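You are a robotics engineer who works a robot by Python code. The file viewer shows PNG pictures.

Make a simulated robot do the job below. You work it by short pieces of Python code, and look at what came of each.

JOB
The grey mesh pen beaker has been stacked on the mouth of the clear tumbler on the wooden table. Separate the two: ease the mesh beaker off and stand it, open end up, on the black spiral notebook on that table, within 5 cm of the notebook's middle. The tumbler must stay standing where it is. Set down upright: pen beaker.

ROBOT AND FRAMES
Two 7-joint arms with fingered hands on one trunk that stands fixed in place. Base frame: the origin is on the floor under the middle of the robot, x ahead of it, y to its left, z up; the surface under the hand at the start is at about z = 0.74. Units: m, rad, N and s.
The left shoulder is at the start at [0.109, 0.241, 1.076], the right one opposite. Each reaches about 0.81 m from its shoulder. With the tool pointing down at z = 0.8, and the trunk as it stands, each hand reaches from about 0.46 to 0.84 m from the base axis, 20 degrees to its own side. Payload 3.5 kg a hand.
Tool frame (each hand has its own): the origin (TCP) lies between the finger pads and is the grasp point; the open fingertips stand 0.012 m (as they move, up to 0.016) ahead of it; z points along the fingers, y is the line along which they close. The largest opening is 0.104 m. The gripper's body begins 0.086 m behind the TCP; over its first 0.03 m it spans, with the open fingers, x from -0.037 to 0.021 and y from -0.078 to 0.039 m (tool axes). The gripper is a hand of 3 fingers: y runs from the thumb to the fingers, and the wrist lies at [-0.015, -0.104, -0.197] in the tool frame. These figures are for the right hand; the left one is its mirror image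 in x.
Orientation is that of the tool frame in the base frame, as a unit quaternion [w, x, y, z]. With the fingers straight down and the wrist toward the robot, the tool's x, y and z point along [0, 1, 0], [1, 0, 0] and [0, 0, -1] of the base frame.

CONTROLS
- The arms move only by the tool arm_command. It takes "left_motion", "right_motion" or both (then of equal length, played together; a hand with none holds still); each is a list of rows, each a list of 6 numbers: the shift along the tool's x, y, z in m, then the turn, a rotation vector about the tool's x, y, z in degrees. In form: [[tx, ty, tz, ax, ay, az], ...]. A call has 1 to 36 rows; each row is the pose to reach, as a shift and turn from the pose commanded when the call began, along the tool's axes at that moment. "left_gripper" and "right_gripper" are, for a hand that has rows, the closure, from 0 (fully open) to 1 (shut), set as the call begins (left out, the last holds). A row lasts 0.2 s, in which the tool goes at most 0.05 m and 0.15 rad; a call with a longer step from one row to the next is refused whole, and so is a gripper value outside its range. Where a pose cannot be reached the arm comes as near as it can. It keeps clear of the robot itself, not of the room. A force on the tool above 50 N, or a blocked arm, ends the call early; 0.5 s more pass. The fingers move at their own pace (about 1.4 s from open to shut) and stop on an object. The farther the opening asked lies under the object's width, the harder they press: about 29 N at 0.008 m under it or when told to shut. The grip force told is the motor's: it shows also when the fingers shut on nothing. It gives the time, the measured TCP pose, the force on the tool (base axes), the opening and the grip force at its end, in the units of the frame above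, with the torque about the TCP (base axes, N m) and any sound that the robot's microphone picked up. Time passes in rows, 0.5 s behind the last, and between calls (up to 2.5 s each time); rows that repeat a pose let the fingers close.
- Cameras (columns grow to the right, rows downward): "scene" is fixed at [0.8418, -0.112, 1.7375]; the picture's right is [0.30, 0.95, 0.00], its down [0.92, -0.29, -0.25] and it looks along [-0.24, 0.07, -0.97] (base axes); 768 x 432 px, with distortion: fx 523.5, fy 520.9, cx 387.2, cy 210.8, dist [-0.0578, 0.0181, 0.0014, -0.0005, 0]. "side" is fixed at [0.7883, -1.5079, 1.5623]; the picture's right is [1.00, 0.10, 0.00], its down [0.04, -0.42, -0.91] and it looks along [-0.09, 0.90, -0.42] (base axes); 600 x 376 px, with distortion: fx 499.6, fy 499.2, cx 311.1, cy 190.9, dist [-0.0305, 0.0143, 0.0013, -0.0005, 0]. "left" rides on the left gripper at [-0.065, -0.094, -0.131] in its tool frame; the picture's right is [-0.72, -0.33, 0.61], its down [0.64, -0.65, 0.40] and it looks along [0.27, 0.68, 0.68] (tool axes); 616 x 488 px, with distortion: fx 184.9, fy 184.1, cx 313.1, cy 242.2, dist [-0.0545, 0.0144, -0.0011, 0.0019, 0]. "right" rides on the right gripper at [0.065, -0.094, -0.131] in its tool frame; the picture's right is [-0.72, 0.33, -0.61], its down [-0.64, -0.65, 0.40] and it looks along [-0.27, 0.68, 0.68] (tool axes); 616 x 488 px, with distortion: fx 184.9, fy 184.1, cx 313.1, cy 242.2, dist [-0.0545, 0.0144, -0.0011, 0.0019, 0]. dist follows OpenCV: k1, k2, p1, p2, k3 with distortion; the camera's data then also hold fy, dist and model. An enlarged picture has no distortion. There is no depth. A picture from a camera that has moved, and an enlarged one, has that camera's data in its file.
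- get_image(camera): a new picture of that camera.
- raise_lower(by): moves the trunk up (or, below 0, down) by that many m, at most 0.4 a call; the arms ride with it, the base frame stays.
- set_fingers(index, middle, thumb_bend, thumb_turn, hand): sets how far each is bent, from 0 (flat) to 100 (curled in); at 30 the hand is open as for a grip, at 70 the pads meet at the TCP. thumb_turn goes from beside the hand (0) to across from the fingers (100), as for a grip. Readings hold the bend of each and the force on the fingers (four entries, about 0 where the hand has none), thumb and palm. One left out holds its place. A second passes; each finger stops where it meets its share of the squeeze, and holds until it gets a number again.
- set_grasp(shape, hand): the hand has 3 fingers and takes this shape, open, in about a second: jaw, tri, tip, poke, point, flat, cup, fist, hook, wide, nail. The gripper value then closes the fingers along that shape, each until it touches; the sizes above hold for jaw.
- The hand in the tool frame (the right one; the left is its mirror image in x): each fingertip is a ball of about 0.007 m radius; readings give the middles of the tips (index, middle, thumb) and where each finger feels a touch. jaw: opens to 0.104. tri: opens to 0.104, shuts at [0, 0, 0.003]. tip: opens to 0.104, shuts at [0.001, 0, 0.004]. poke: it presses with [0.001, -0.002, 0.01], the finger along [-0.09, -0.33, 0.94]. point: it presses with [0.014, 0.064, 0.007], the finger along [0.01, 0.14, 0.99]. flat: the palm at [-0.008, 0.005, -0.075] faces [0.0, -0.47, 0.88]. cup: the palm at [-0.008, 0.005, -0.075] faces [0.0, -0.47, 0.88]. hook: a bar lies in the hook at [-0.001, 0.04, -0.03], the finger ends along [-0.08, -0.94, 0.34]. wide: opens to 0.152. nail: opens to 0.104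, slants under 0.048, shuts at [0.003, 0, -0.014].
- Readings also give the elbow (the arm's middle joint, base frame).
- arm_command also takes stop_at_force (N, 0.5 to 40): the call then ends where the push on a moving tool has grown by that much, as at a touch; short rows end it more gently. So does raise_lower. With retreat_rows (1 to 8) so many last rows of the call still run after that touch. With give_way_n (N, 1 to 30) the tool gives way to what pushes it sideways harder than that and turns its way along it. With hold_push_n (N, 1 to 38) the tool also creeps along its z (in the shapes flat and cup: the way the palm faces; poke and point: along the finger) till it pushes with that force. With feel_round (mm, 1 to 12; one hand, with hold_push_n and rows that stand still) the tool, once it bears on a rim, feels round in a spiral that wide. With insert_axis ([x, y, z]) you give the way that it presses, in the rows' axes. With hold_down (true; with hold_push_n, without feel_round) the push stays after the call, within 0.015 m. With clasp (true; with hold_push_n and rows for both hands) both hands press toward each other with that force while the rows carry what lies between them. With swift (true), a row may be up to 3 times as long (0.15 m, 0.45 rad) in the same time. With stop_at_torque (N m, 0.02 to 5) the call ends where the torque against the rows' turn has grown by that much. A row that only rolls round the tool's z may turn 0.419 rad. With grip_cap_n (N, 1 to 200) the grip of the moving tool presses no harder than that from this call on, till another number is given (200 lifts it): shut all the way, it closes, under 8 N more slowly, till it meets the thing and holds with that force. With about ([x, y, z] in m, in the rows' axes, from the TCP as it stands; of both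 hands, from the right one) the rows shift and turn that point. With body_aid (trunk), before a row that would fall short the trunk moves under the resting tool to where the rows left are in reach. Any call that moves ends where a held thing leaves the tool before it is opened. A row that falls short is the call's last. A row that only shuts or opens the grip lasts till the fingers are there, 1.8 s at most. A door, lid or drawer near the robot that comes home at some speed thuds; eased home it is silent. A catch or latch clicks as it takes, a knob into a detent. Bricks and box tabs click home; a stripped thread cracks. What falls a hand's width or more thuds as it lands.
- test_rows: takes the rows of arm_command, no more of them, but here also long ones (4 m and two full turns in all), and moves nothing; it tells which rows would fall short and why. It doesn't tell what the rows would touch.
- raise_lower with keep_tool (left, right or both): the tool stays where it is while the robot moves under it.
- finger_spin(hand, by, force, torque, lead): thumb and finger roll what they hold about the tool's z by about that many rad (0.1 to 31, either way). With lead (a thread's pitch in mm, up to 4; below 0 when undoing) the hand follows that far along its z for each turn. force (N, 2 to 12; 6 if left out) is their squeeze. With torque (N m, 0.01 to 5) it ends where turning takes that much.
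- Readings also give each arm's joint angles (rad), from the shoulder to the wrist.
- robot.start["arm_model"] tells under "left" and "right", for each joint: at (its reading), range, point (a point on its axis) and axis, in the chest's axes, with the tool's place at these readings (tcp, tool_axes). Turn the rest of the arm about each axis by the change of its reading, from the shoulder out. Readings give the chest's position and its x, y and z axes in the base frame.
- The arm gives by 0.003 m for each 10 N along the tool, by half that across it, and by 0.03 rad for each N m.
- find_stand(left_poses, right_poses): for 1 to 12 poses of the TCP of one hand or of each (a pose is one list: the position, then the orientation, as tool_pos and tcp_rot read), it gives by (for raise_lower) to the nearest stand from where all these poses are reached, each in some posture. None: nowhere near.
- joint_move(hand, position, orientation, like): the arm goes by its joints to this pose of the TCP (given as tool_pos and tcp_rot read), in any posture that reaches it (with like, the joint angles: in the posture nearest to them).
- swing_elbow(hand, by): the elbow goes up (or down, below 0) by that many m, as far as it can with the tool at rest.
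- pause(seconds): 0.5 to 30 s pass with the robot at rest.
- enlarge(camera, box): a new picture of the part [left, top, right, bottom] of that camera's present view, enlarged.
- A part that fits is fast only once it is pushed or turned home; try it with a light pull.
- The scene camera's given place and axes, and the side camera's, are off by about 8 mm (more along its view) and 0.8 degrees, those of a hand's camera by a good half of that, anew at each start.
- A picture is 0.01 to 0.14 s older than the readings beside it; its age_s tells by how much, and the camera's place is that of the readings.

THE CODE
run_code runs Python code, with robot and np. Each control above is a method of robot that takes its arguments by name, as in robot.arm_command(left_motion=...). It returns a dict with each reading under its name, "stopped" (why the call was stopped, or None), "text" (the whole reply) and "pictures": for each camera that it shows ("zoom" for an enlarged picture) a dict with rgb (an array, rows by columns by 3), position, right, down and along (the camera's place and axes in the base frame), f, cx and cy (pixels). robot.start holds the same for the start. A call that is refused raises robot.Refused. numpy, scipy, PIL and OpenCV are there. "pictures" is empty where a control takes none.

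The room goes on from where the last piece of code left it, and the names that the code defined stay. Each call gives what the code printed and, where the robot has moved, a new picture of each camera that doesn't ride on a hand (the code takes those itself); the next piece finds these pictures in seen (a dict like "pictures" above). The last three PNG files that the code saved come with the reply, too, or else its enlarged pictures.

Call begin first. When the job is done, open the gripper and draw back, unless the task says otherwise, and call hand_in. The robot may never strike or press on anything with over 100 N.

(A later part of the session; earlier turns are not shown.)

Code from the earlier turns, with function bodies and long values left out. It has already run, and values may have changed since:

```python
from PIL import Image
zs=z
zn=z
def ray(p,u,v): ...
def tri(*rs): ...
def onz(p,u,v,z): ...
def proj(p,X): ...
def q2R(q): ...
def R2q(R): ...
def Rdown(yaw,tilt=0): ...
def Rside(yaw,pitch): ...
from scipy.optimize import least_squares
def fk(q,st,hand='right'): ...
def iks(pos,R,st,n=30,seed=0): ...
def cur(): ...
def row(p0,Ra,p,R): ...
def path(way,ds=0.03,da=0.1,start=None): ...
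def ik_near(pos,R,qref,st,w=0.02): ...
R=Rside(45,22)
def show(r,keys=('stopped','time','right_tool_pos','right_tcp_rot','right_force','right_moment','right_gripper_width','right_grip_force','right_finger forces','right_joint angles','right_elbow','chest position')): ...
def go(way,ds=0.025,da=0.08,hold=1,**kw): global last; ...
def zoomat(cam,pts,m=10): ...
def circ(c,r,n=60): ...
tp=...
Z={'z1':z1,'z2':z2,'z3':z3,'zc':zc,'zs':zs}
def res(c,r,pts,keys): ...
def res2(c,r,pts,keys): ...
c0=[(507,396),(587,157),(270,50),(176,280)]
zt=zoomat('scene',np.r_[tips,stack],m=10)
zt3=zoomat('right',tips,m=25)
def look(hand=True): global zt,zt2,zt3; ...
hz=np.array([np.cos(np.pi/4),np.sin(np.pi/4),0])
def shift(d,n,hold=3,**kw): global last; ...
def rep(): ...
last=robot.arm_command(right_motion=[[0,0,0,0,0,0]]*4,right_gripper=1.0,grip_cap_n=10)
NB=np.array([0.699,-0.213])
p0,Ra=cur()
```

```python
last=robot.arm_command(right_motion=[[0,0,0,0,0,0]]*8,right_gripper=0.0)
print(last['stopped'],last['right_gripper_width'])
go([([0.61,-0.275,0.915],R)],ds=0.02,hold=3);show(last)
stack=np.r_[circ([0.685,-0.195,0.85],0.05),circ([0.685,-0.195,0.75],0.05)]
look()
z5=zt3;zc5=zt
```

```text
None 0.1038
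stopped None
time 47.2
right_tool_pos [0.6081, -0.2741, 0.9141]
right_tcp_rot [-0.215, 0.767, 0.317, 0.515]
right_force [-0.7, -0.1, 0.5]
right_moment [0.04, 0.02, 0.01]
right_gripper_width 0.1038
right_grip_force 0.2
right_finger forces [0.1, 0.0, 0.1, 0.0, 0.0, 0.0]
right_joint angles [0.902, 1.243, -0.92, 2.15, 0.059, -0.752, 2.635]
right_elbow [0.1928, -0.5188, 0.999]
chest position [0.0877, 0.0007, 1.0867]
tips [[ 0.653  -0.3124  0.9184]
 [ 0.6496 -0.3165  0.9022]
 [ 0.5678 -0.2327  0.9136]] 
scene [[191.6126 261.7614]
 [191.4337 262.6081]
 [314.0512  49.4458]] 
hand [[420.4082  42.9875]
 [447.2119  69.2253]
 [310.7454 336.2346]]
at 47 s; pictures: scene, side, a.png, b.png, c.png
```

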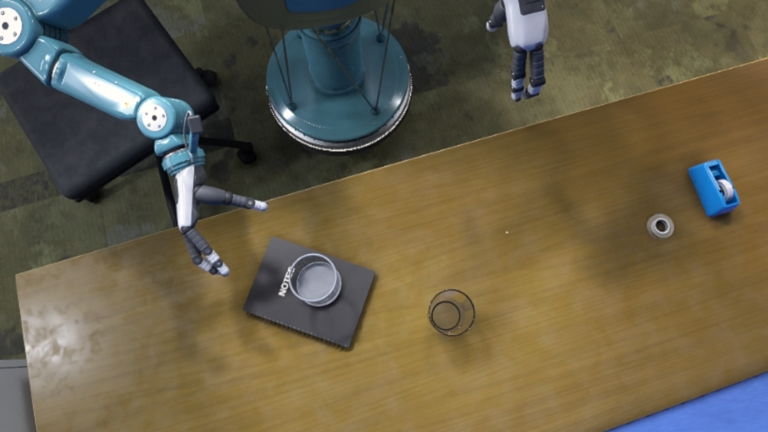

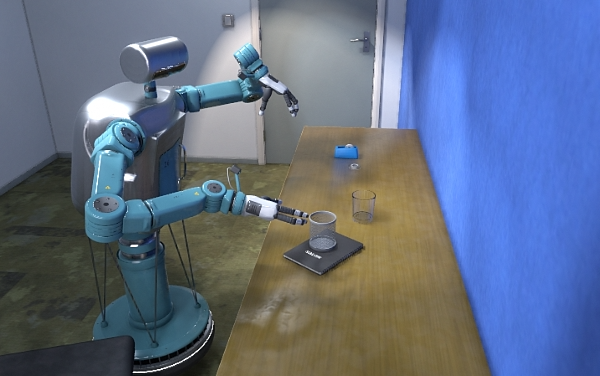

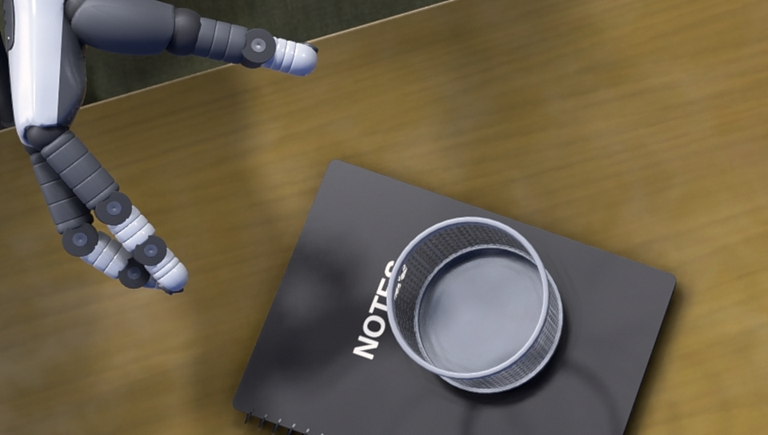

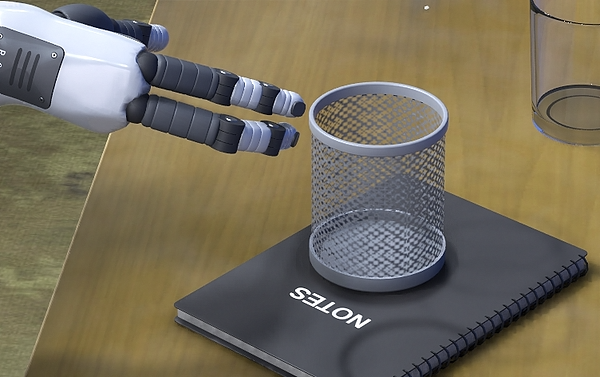

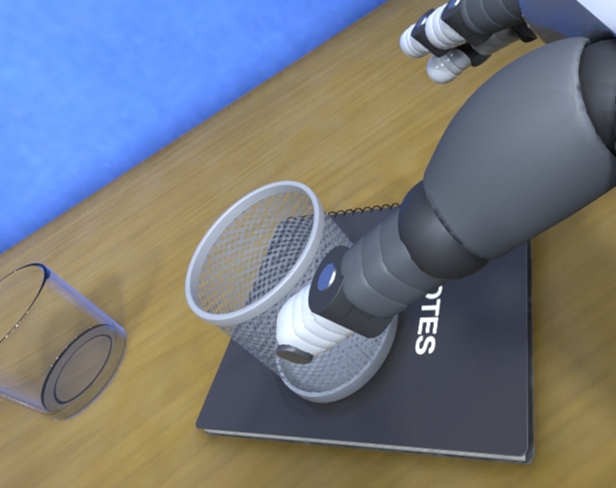

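```python
Z['z5']=z5;tp['z5']=[(185,286),(194,255),(222,217),(255,191),(286,181),(308,187)]
s=least_squares(lambda x:res2(x[:3],0.041,tp,['z5']),[0.69,-0.2,0.85]);print('hand',s.x)
p0,Ra=cur();tips=p0+np.array(last['right_fingertips'])@Ra.T
o1=tips[0]-onz(zc5,174,278,tips[0,2]);o2=tips[2]-onz(zc5,302,60,tips[2,2]);print(o1,o2)
off2=(o1+o2)/2
print('scene',onz(zc5,468,298,0.848)+off2,onz(zc5,490,319,0.758)+off2)
print('nb',np.mean([onz(zn,*a,0.754) for a in c0],0)+off2)
C2=np.r_[(onz(zc5,468,298,0.848)+off2)[:2],0.816]
way=[(C2-0.1*R[:,2],R),(C2,R),(C2+[0,0,0.01],R),(np.r_[NB,0.826],R),(np.r_[NB,0.812],R),(np.r_[NB,0.816]-0.1*R[:,2],R)]
print(robot.test_rows(right_motion=[row(p0,Ra,p,RR) for p,RR in way])['text'])
```

```text
hand [ 0.6957 -0.1897  0.8491]
[-0.005   0.0096  0.    ] [-0.0034  0.0069  0.    ]
scene [ 0.6927 -0.1911  0.848 ] [ 0.6931 -0.1913  0.758 ]
nb [ 0.6991 -0.2122  0.754 ]
every row is in reach
right fingertips at the last pose, as now bent (base frame): [[0.68, -0.317, 0.859], [0.676, -0.32, 0.843], [0.595, -0.235, 0.853]]
at 47 s; pictures: scene, side
```

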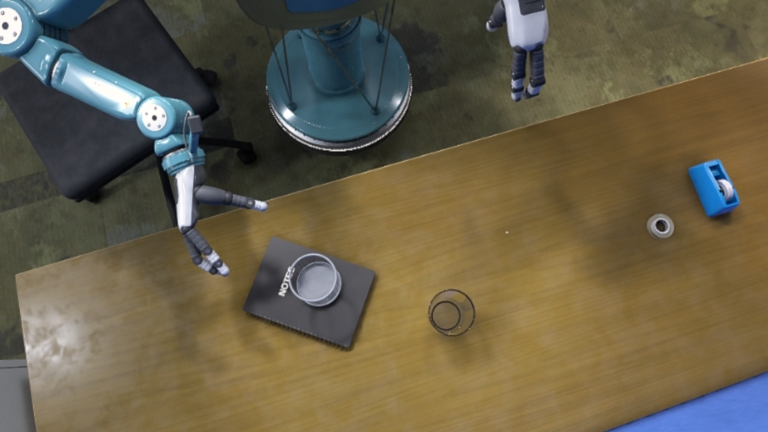

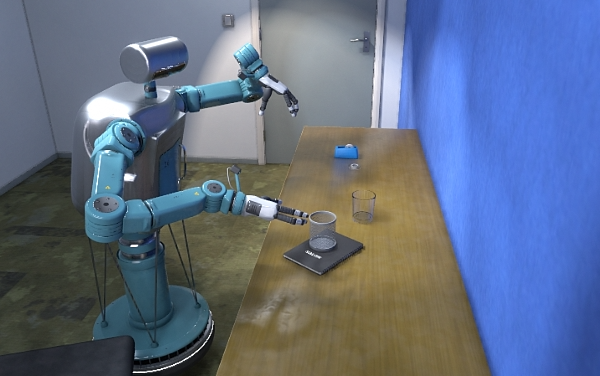

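```python
C2=np.array([0.6933,-0.1908,0.816])
go([(C2-0.1*R[:,2],R)],ds=0.015,hold=2);print(last['stopped'],last['right_tool_pos'])
if not last['stopped']:
    go([(C2-0.055*R[:,2],R)],ds=0.005,stop_at_force=3,hold=2);print(last['stopped'],last['right_tool_pos'])
if not last['stopped']:
    go([(C2-0.003*hz,R)],ds=0.005,stop_at_force=3,hold=2)
show(last)
stack=np.r_[circ([*C2[:2],0.85],0.045),circ([*C2[:2],0.75],0.045)]
look()
```

```text
None [0.6288, -0.2549, 0.8536]
None [0.6575, -0.2294, 0.8348]
stopped None
time 53.9
right_tool_pos [0.6919, -0.1912, 0.8172]
right_tcp_rot [-0.213, 0.767, 0.315, 0.517]
right_force [-0.8, -0.4, -0.6]
right_moment [0.01, -0.01, -0.01]
right_gripper_width 0.1038
right_grip_force 0.1
right_finger forces [0.0, 0.0, 0.0, 0.1, 0.0, 0.1]
right_joint angles [0.92, 0.74, -0.993, 1.688, -0.185, -0.712, 2.585]
right_elbow [0.2677, -0.4254, 0.9051]
chest position [0.0879, 0.0007, 1.0864]
tips [[ 0.7365 -0.2298  0.8216]
 [ 0.7332 -0.2339  0.8054]
 [ 0.6518 -0.1495  0.8166]] 
scene [[312.3134 367.0686]
 [305.7049 364.8019]
 [468.3387  73.0118]] 
hand [[341.3434  85.5901]
 [368.518  111.9614]
 [229.2883 389.6388]]
at 54 s; pictures: scene, side, a.png, b.png, c.png
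```

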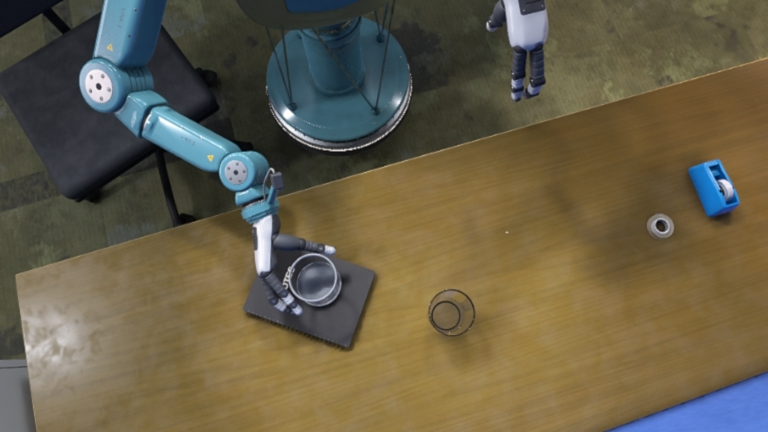

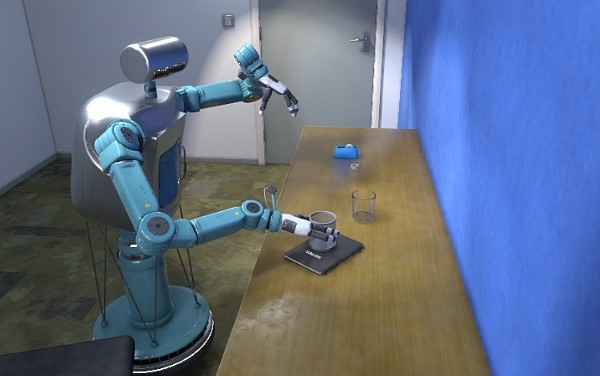

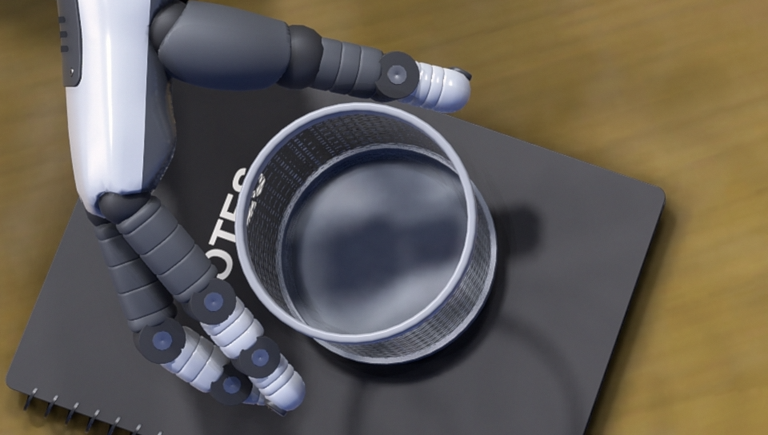

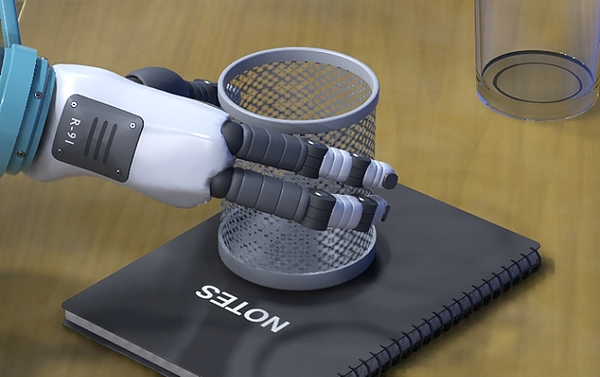

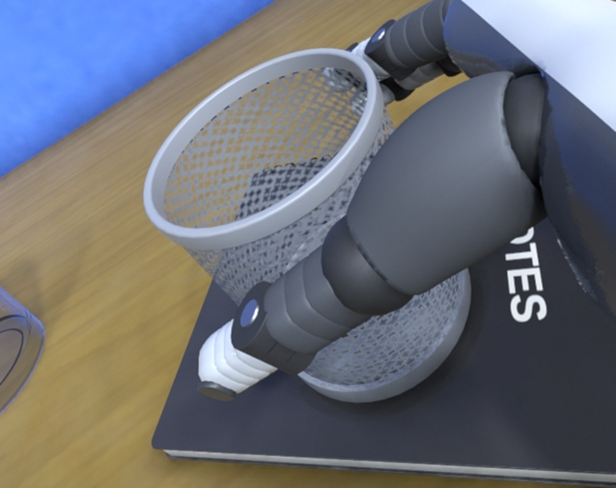

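```python
hy=np.array([np.sin(np.pi/4),-np.cos(np.pi/4),0])
shift(-0.002*hz-0.0015*hy,2,hold=2);print(last['stopped'],last['right_tool_pos'])
last=robot.arm_command(right_motion=[[0,0,0,0,0,0]]*10,right_gripper=1.0,grip_cap_n=6)
rep();look()
```

```text
None [0.6891, -0.1933, 0.8178]
time: 57.8
right_tool_pos: [0.689, -0.1931, 0.818]
right_tcp_rot: [-0.213, 0.767, 0.315, 0.517]
right_force: [-0.1, -0.5, 0.2]
right_mean force: [-0.35, 0.03, 0.12]
right_moment: [0.01, 0.0, -0.01]
right_gripper_width: 0.0755
right_grip_force: 5.9
right_shape: jaw
right_bend: [41.0, 41.0, 41.0, 99.0]
right_finger forces: [3.9, 1.9, 0.1, 0.0, 5.9, 0.0]
right_fingertips: [[0.0063, 0.0447, 0.0049], [-0.0109, 0.0452, 0.0041], [-0.0001, -0.0455, 0.0033]]
right_touch: [[0.0063, 0.0391, 0.0035], [-0.0111, 0.0396, 0.0055], [0.0002, -0.0398, 0.0034]]
right_joint angles: [0.913, 0.745, -0.99, 1.698, -0.187, -0.716, 2.585]
right_elbow: [0.2645, -0.4287, 0.9055]
right joints allow a turn about the tool's z of: [2.269, -0.524]
chest position: [0.0879, 0.0007, 1.0864]
tips [[ 0.7253 -0.22    0.822 ]
 [ 0.7206 -0.2254  0.8063]
 [ 0.6591 -0.1586  0.8167]] 
scene [[329.5364 330.1823]
 [317.5558 325.5529]
 [451.2143  96.7709]] 
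hand [[332.8016 110.6791]
 [365.299  136.4883]
 [251.4395 342.3059]]
at 58 s; pictures: scene, side, a.png, b.png, c.png
```

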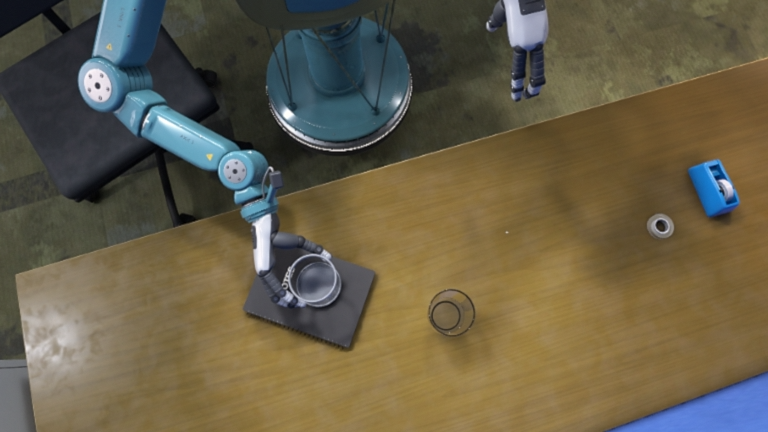

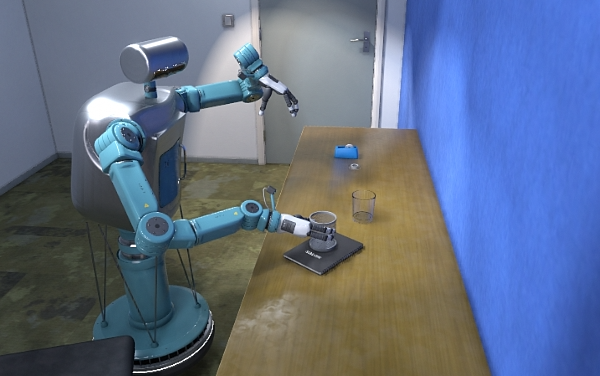

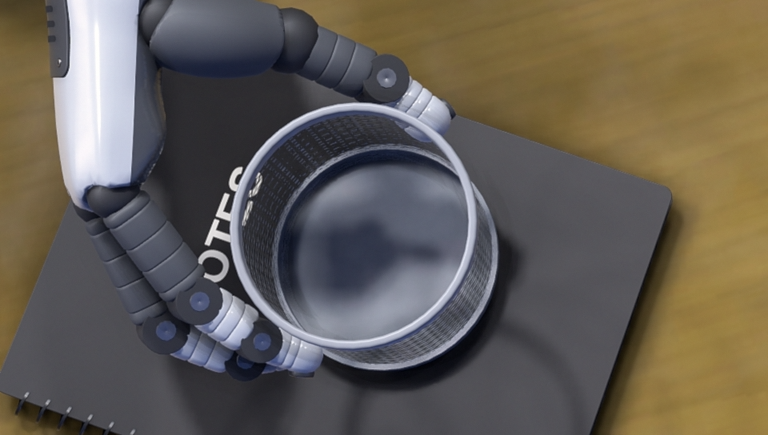

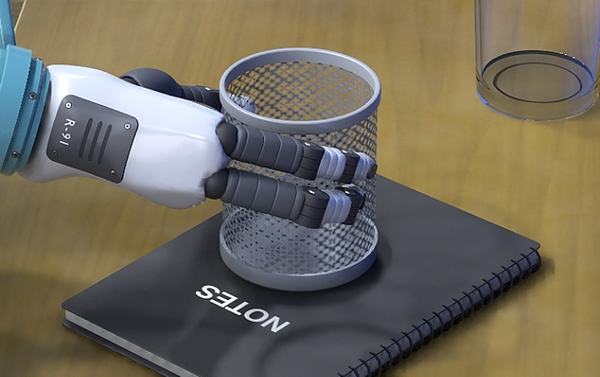

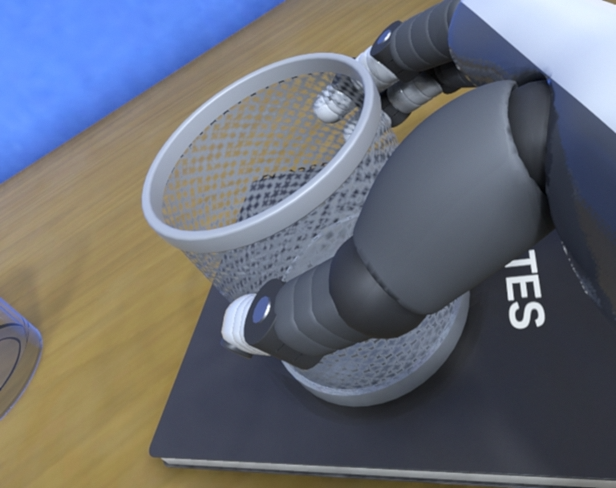

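```python
def brief(t): print(t,last['stopped'],last['right_tool_pos'],last.get('right_mean force'),last['right_gripper_width'],last.get('right_touch'))
def held(): return not last['stopped'] and last['right_gripper_width']>0.068
shift([0,0,0.008],4,hold=3,grip_cap_n=8,right_gripper=1.0);brief('lift')
if held():
    shift([0.0055,-0.0215,0],6,hold=3);brief('shift')
if held():
    shift([0,0,-0.011],11,hold=3,stop_at_force=2);brief('down')
rep()
stack=np.r_[circ([*NB,0.85],0.045),circ([*NB,0.75],0.045)]
look()
```

```text
lift None [0.6891, -0.1913, 0.8278] [-0.19, 0.25, -0.99] 0.0731 [[0.0054, 0.0408, 0.0016], [-0.0111, 0.0379, 0.0051], [-0.0006, -0.0395, 0.0041]]
shift None [0.6947, -0.2124, 0.825] [0.06, -0.22, -1.08] 0.0731 [[0.006, 0.041, 0.0019], [-0.011, 0.0385, 0.0044], [0.0, -0.0405, 0.0044]]
down stopped in row 12 (right hand): the force on the tool changed by as much as was asked; the commanded pose now lies on the row's line, as far along as the tool got [0.6942, -0.2134, 0.818] None 0.0729 [[0.0046, 0.0401, 0.0021], [-0.0096, 0.0388, 0.0058], [0.0007, -0.0401, 0.0042]]
time: 64.0
right_tool_pos: [0.6942, -0.2134, 0.818]
right_tcp_rot: [-0.212, 0.767, 0.315, 0.517]
right_force: [0.0, -0.2, 0.9]
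right_moment: [-0.02, 0.01, 0.02]
right_gripper_width: 0.0729
right_grip_force: 8.2
right_shape: jaw
right_bend: [41.0, 41.0, 42.0, 99.0]
right_finger forces: [5.8, 2.9, 0.0, 0.0, 8.2, 0.0]
right_fingertips: [[0.0065, 0.0438, 0.0048], [-0.0104, 0.0437, 0.0032], [0.0008, -0.0453, 0.0027]]
right_touch: [[0.0046, 0.0401, 0.0021], [-0.0096, 0.0388, 0.0058], [0.0007, -0.0401, 0.0042]]
right_joint angles: [0.916, 0.78, -0.983, 1.667, -0.169, -0.656, 2.588]
right_elbow: [0.2624, -0.4362, 0.9113]
right joints allow a turn about the tool's z of: [2.967, -0.524]
chest position: [0.0877, 0.0007, 1.0867]
stopped in row 12 (right hand): the force on the tool changed by as much as was asked; the commanded pose now lies on the row's line, as far along as the tool got
tips [[ 0.7299 -0.2397  0.8222]
 [ 0.7242 -0.2452  0.8072]
 [ 0.6644 -0.1792  0.8177]] 
scene [[333.1199 329.5376]
 [320.9996 321.8615]
 [454.4057  97.1031]] 
hand [[327.6953 115.4836]
 [360.8987 141.4094]
 [243.949  345.1385]]
at 64 s; pictures: scene, side, a.png, b.png, c.png
```

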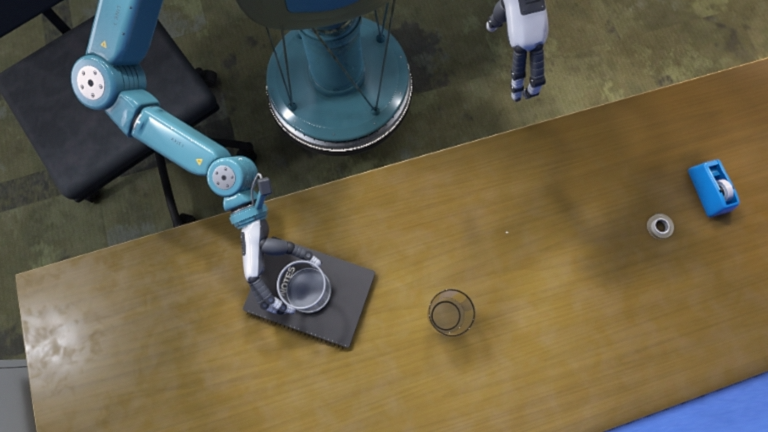

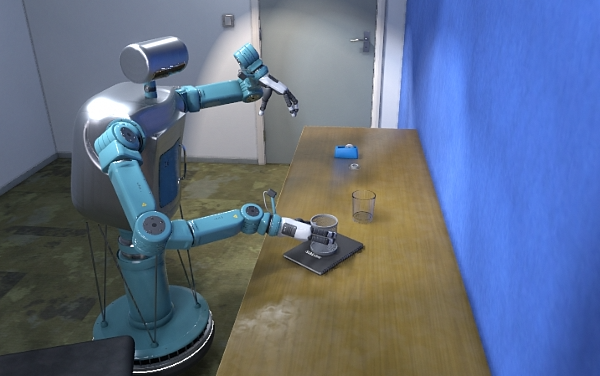

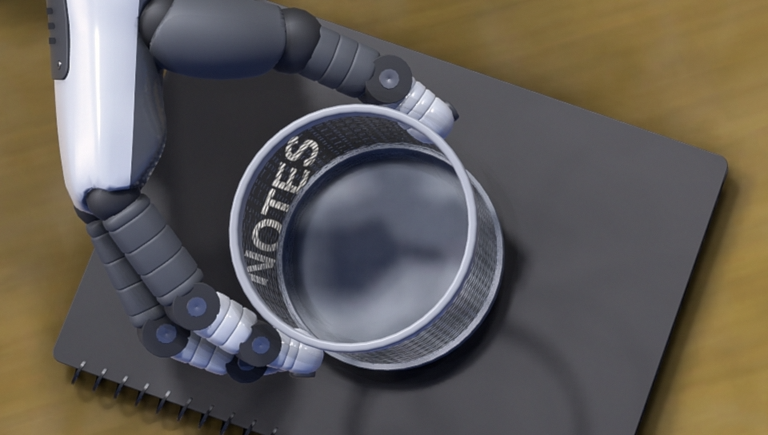

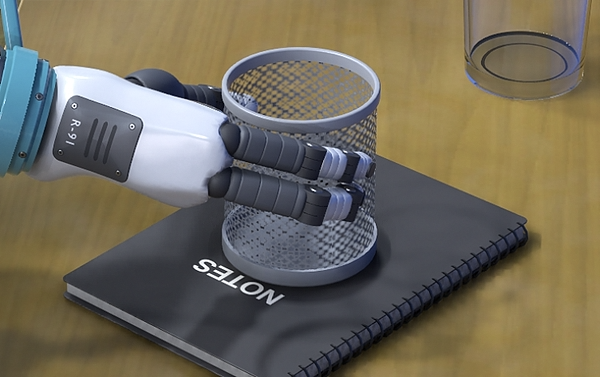

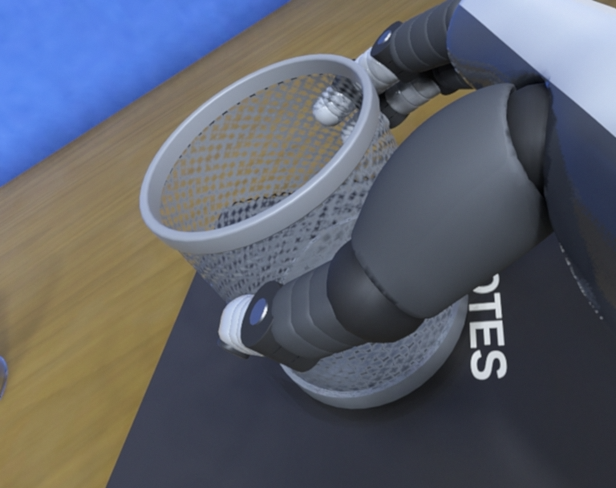

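```python
last=robot.arm_command(right_motion=[[0,0,0,0,0,0]]*8,right_gripper=0.0);brief('open')
if not last['stopped'] and last['right_gripper_width']>0.1:
    shift(-0.09*R[:,2],15,hold=1,stop_at_force=3);brief('back')
    if not last['stopped']:
        shift([-0.03,-0.04,0.15],8,hold=2);brief('up')
last=robot.pause(seconds=2)
zf=robot.enlarge(camera="scene", box=[230,220,390,360])['pictures']['zoom'];Image.fromarray(zf['rgb']).save('a.png')
zg=robot.enlarge(camera="side", box=[270,180,390,285])['pictures']['zoom'];Image.fromarray(zg['rgb']).save('b.png')
zh=robot.enlarge(camera="side", box=[325,150,405,235])['pictures']['zoom'];Image.fromarray(np.r_[zs['rgb'],zh['rgb']]).save('c.png')
```

```text
open None [0.6943, -0.2134, 0.8179] [0.0, 0.15, 0.22] 0.1031 None
back None [0.6365, -0.2734, 0.8523] None 0.1031 None
up None [0.604, -0.3104, 1.0026] [-0.03, 0.27, -0.03] 0.1031 None
at 75 s; pictures: scene, side, a.png, b.png, c.png
```

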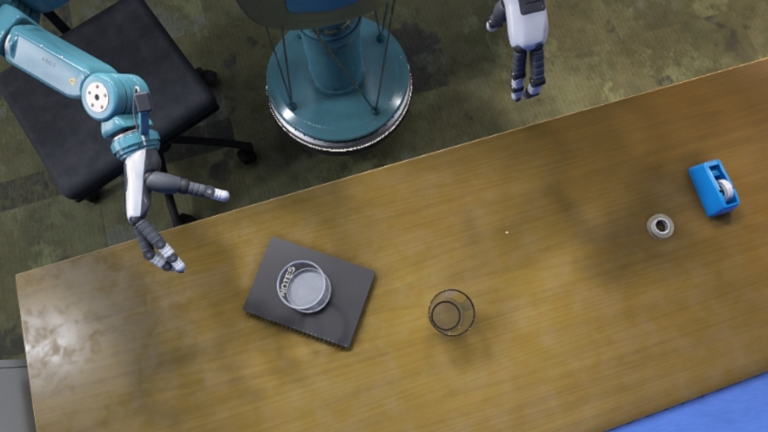

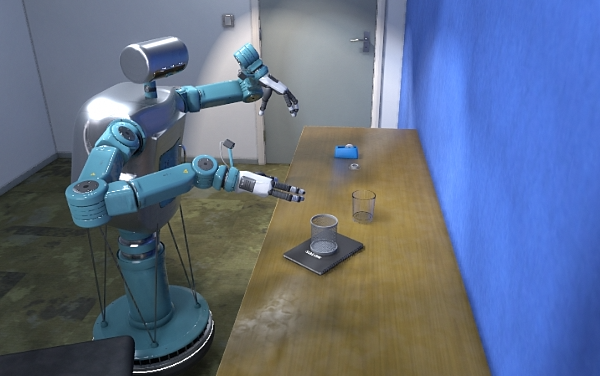

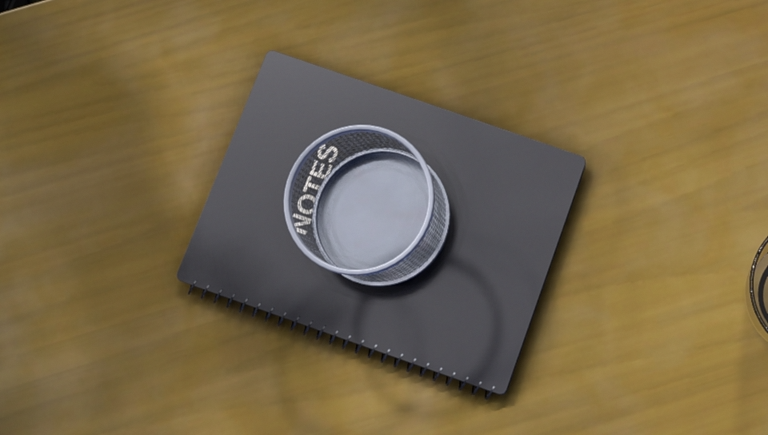

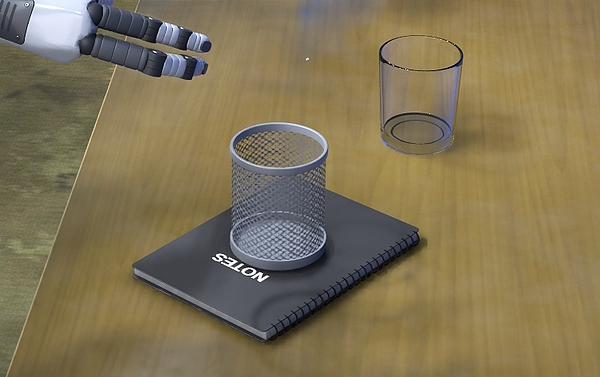

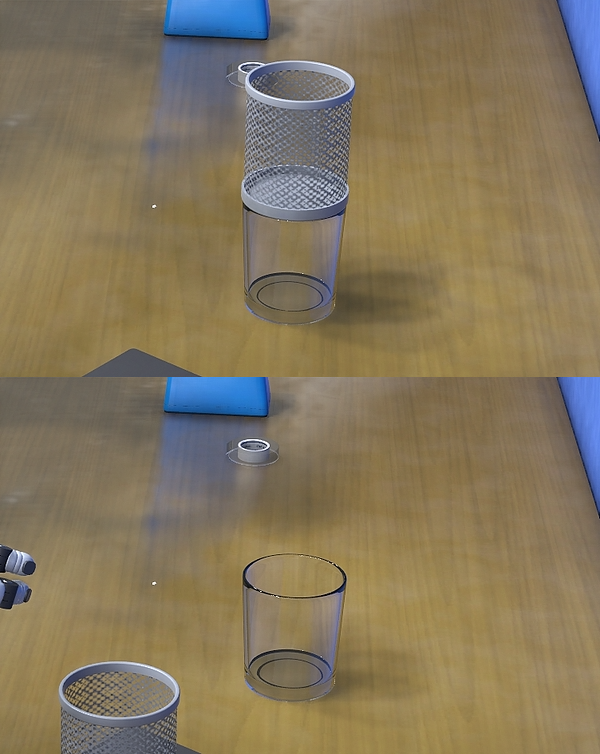

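Request:
hand_in()

```text
Handed in.
```

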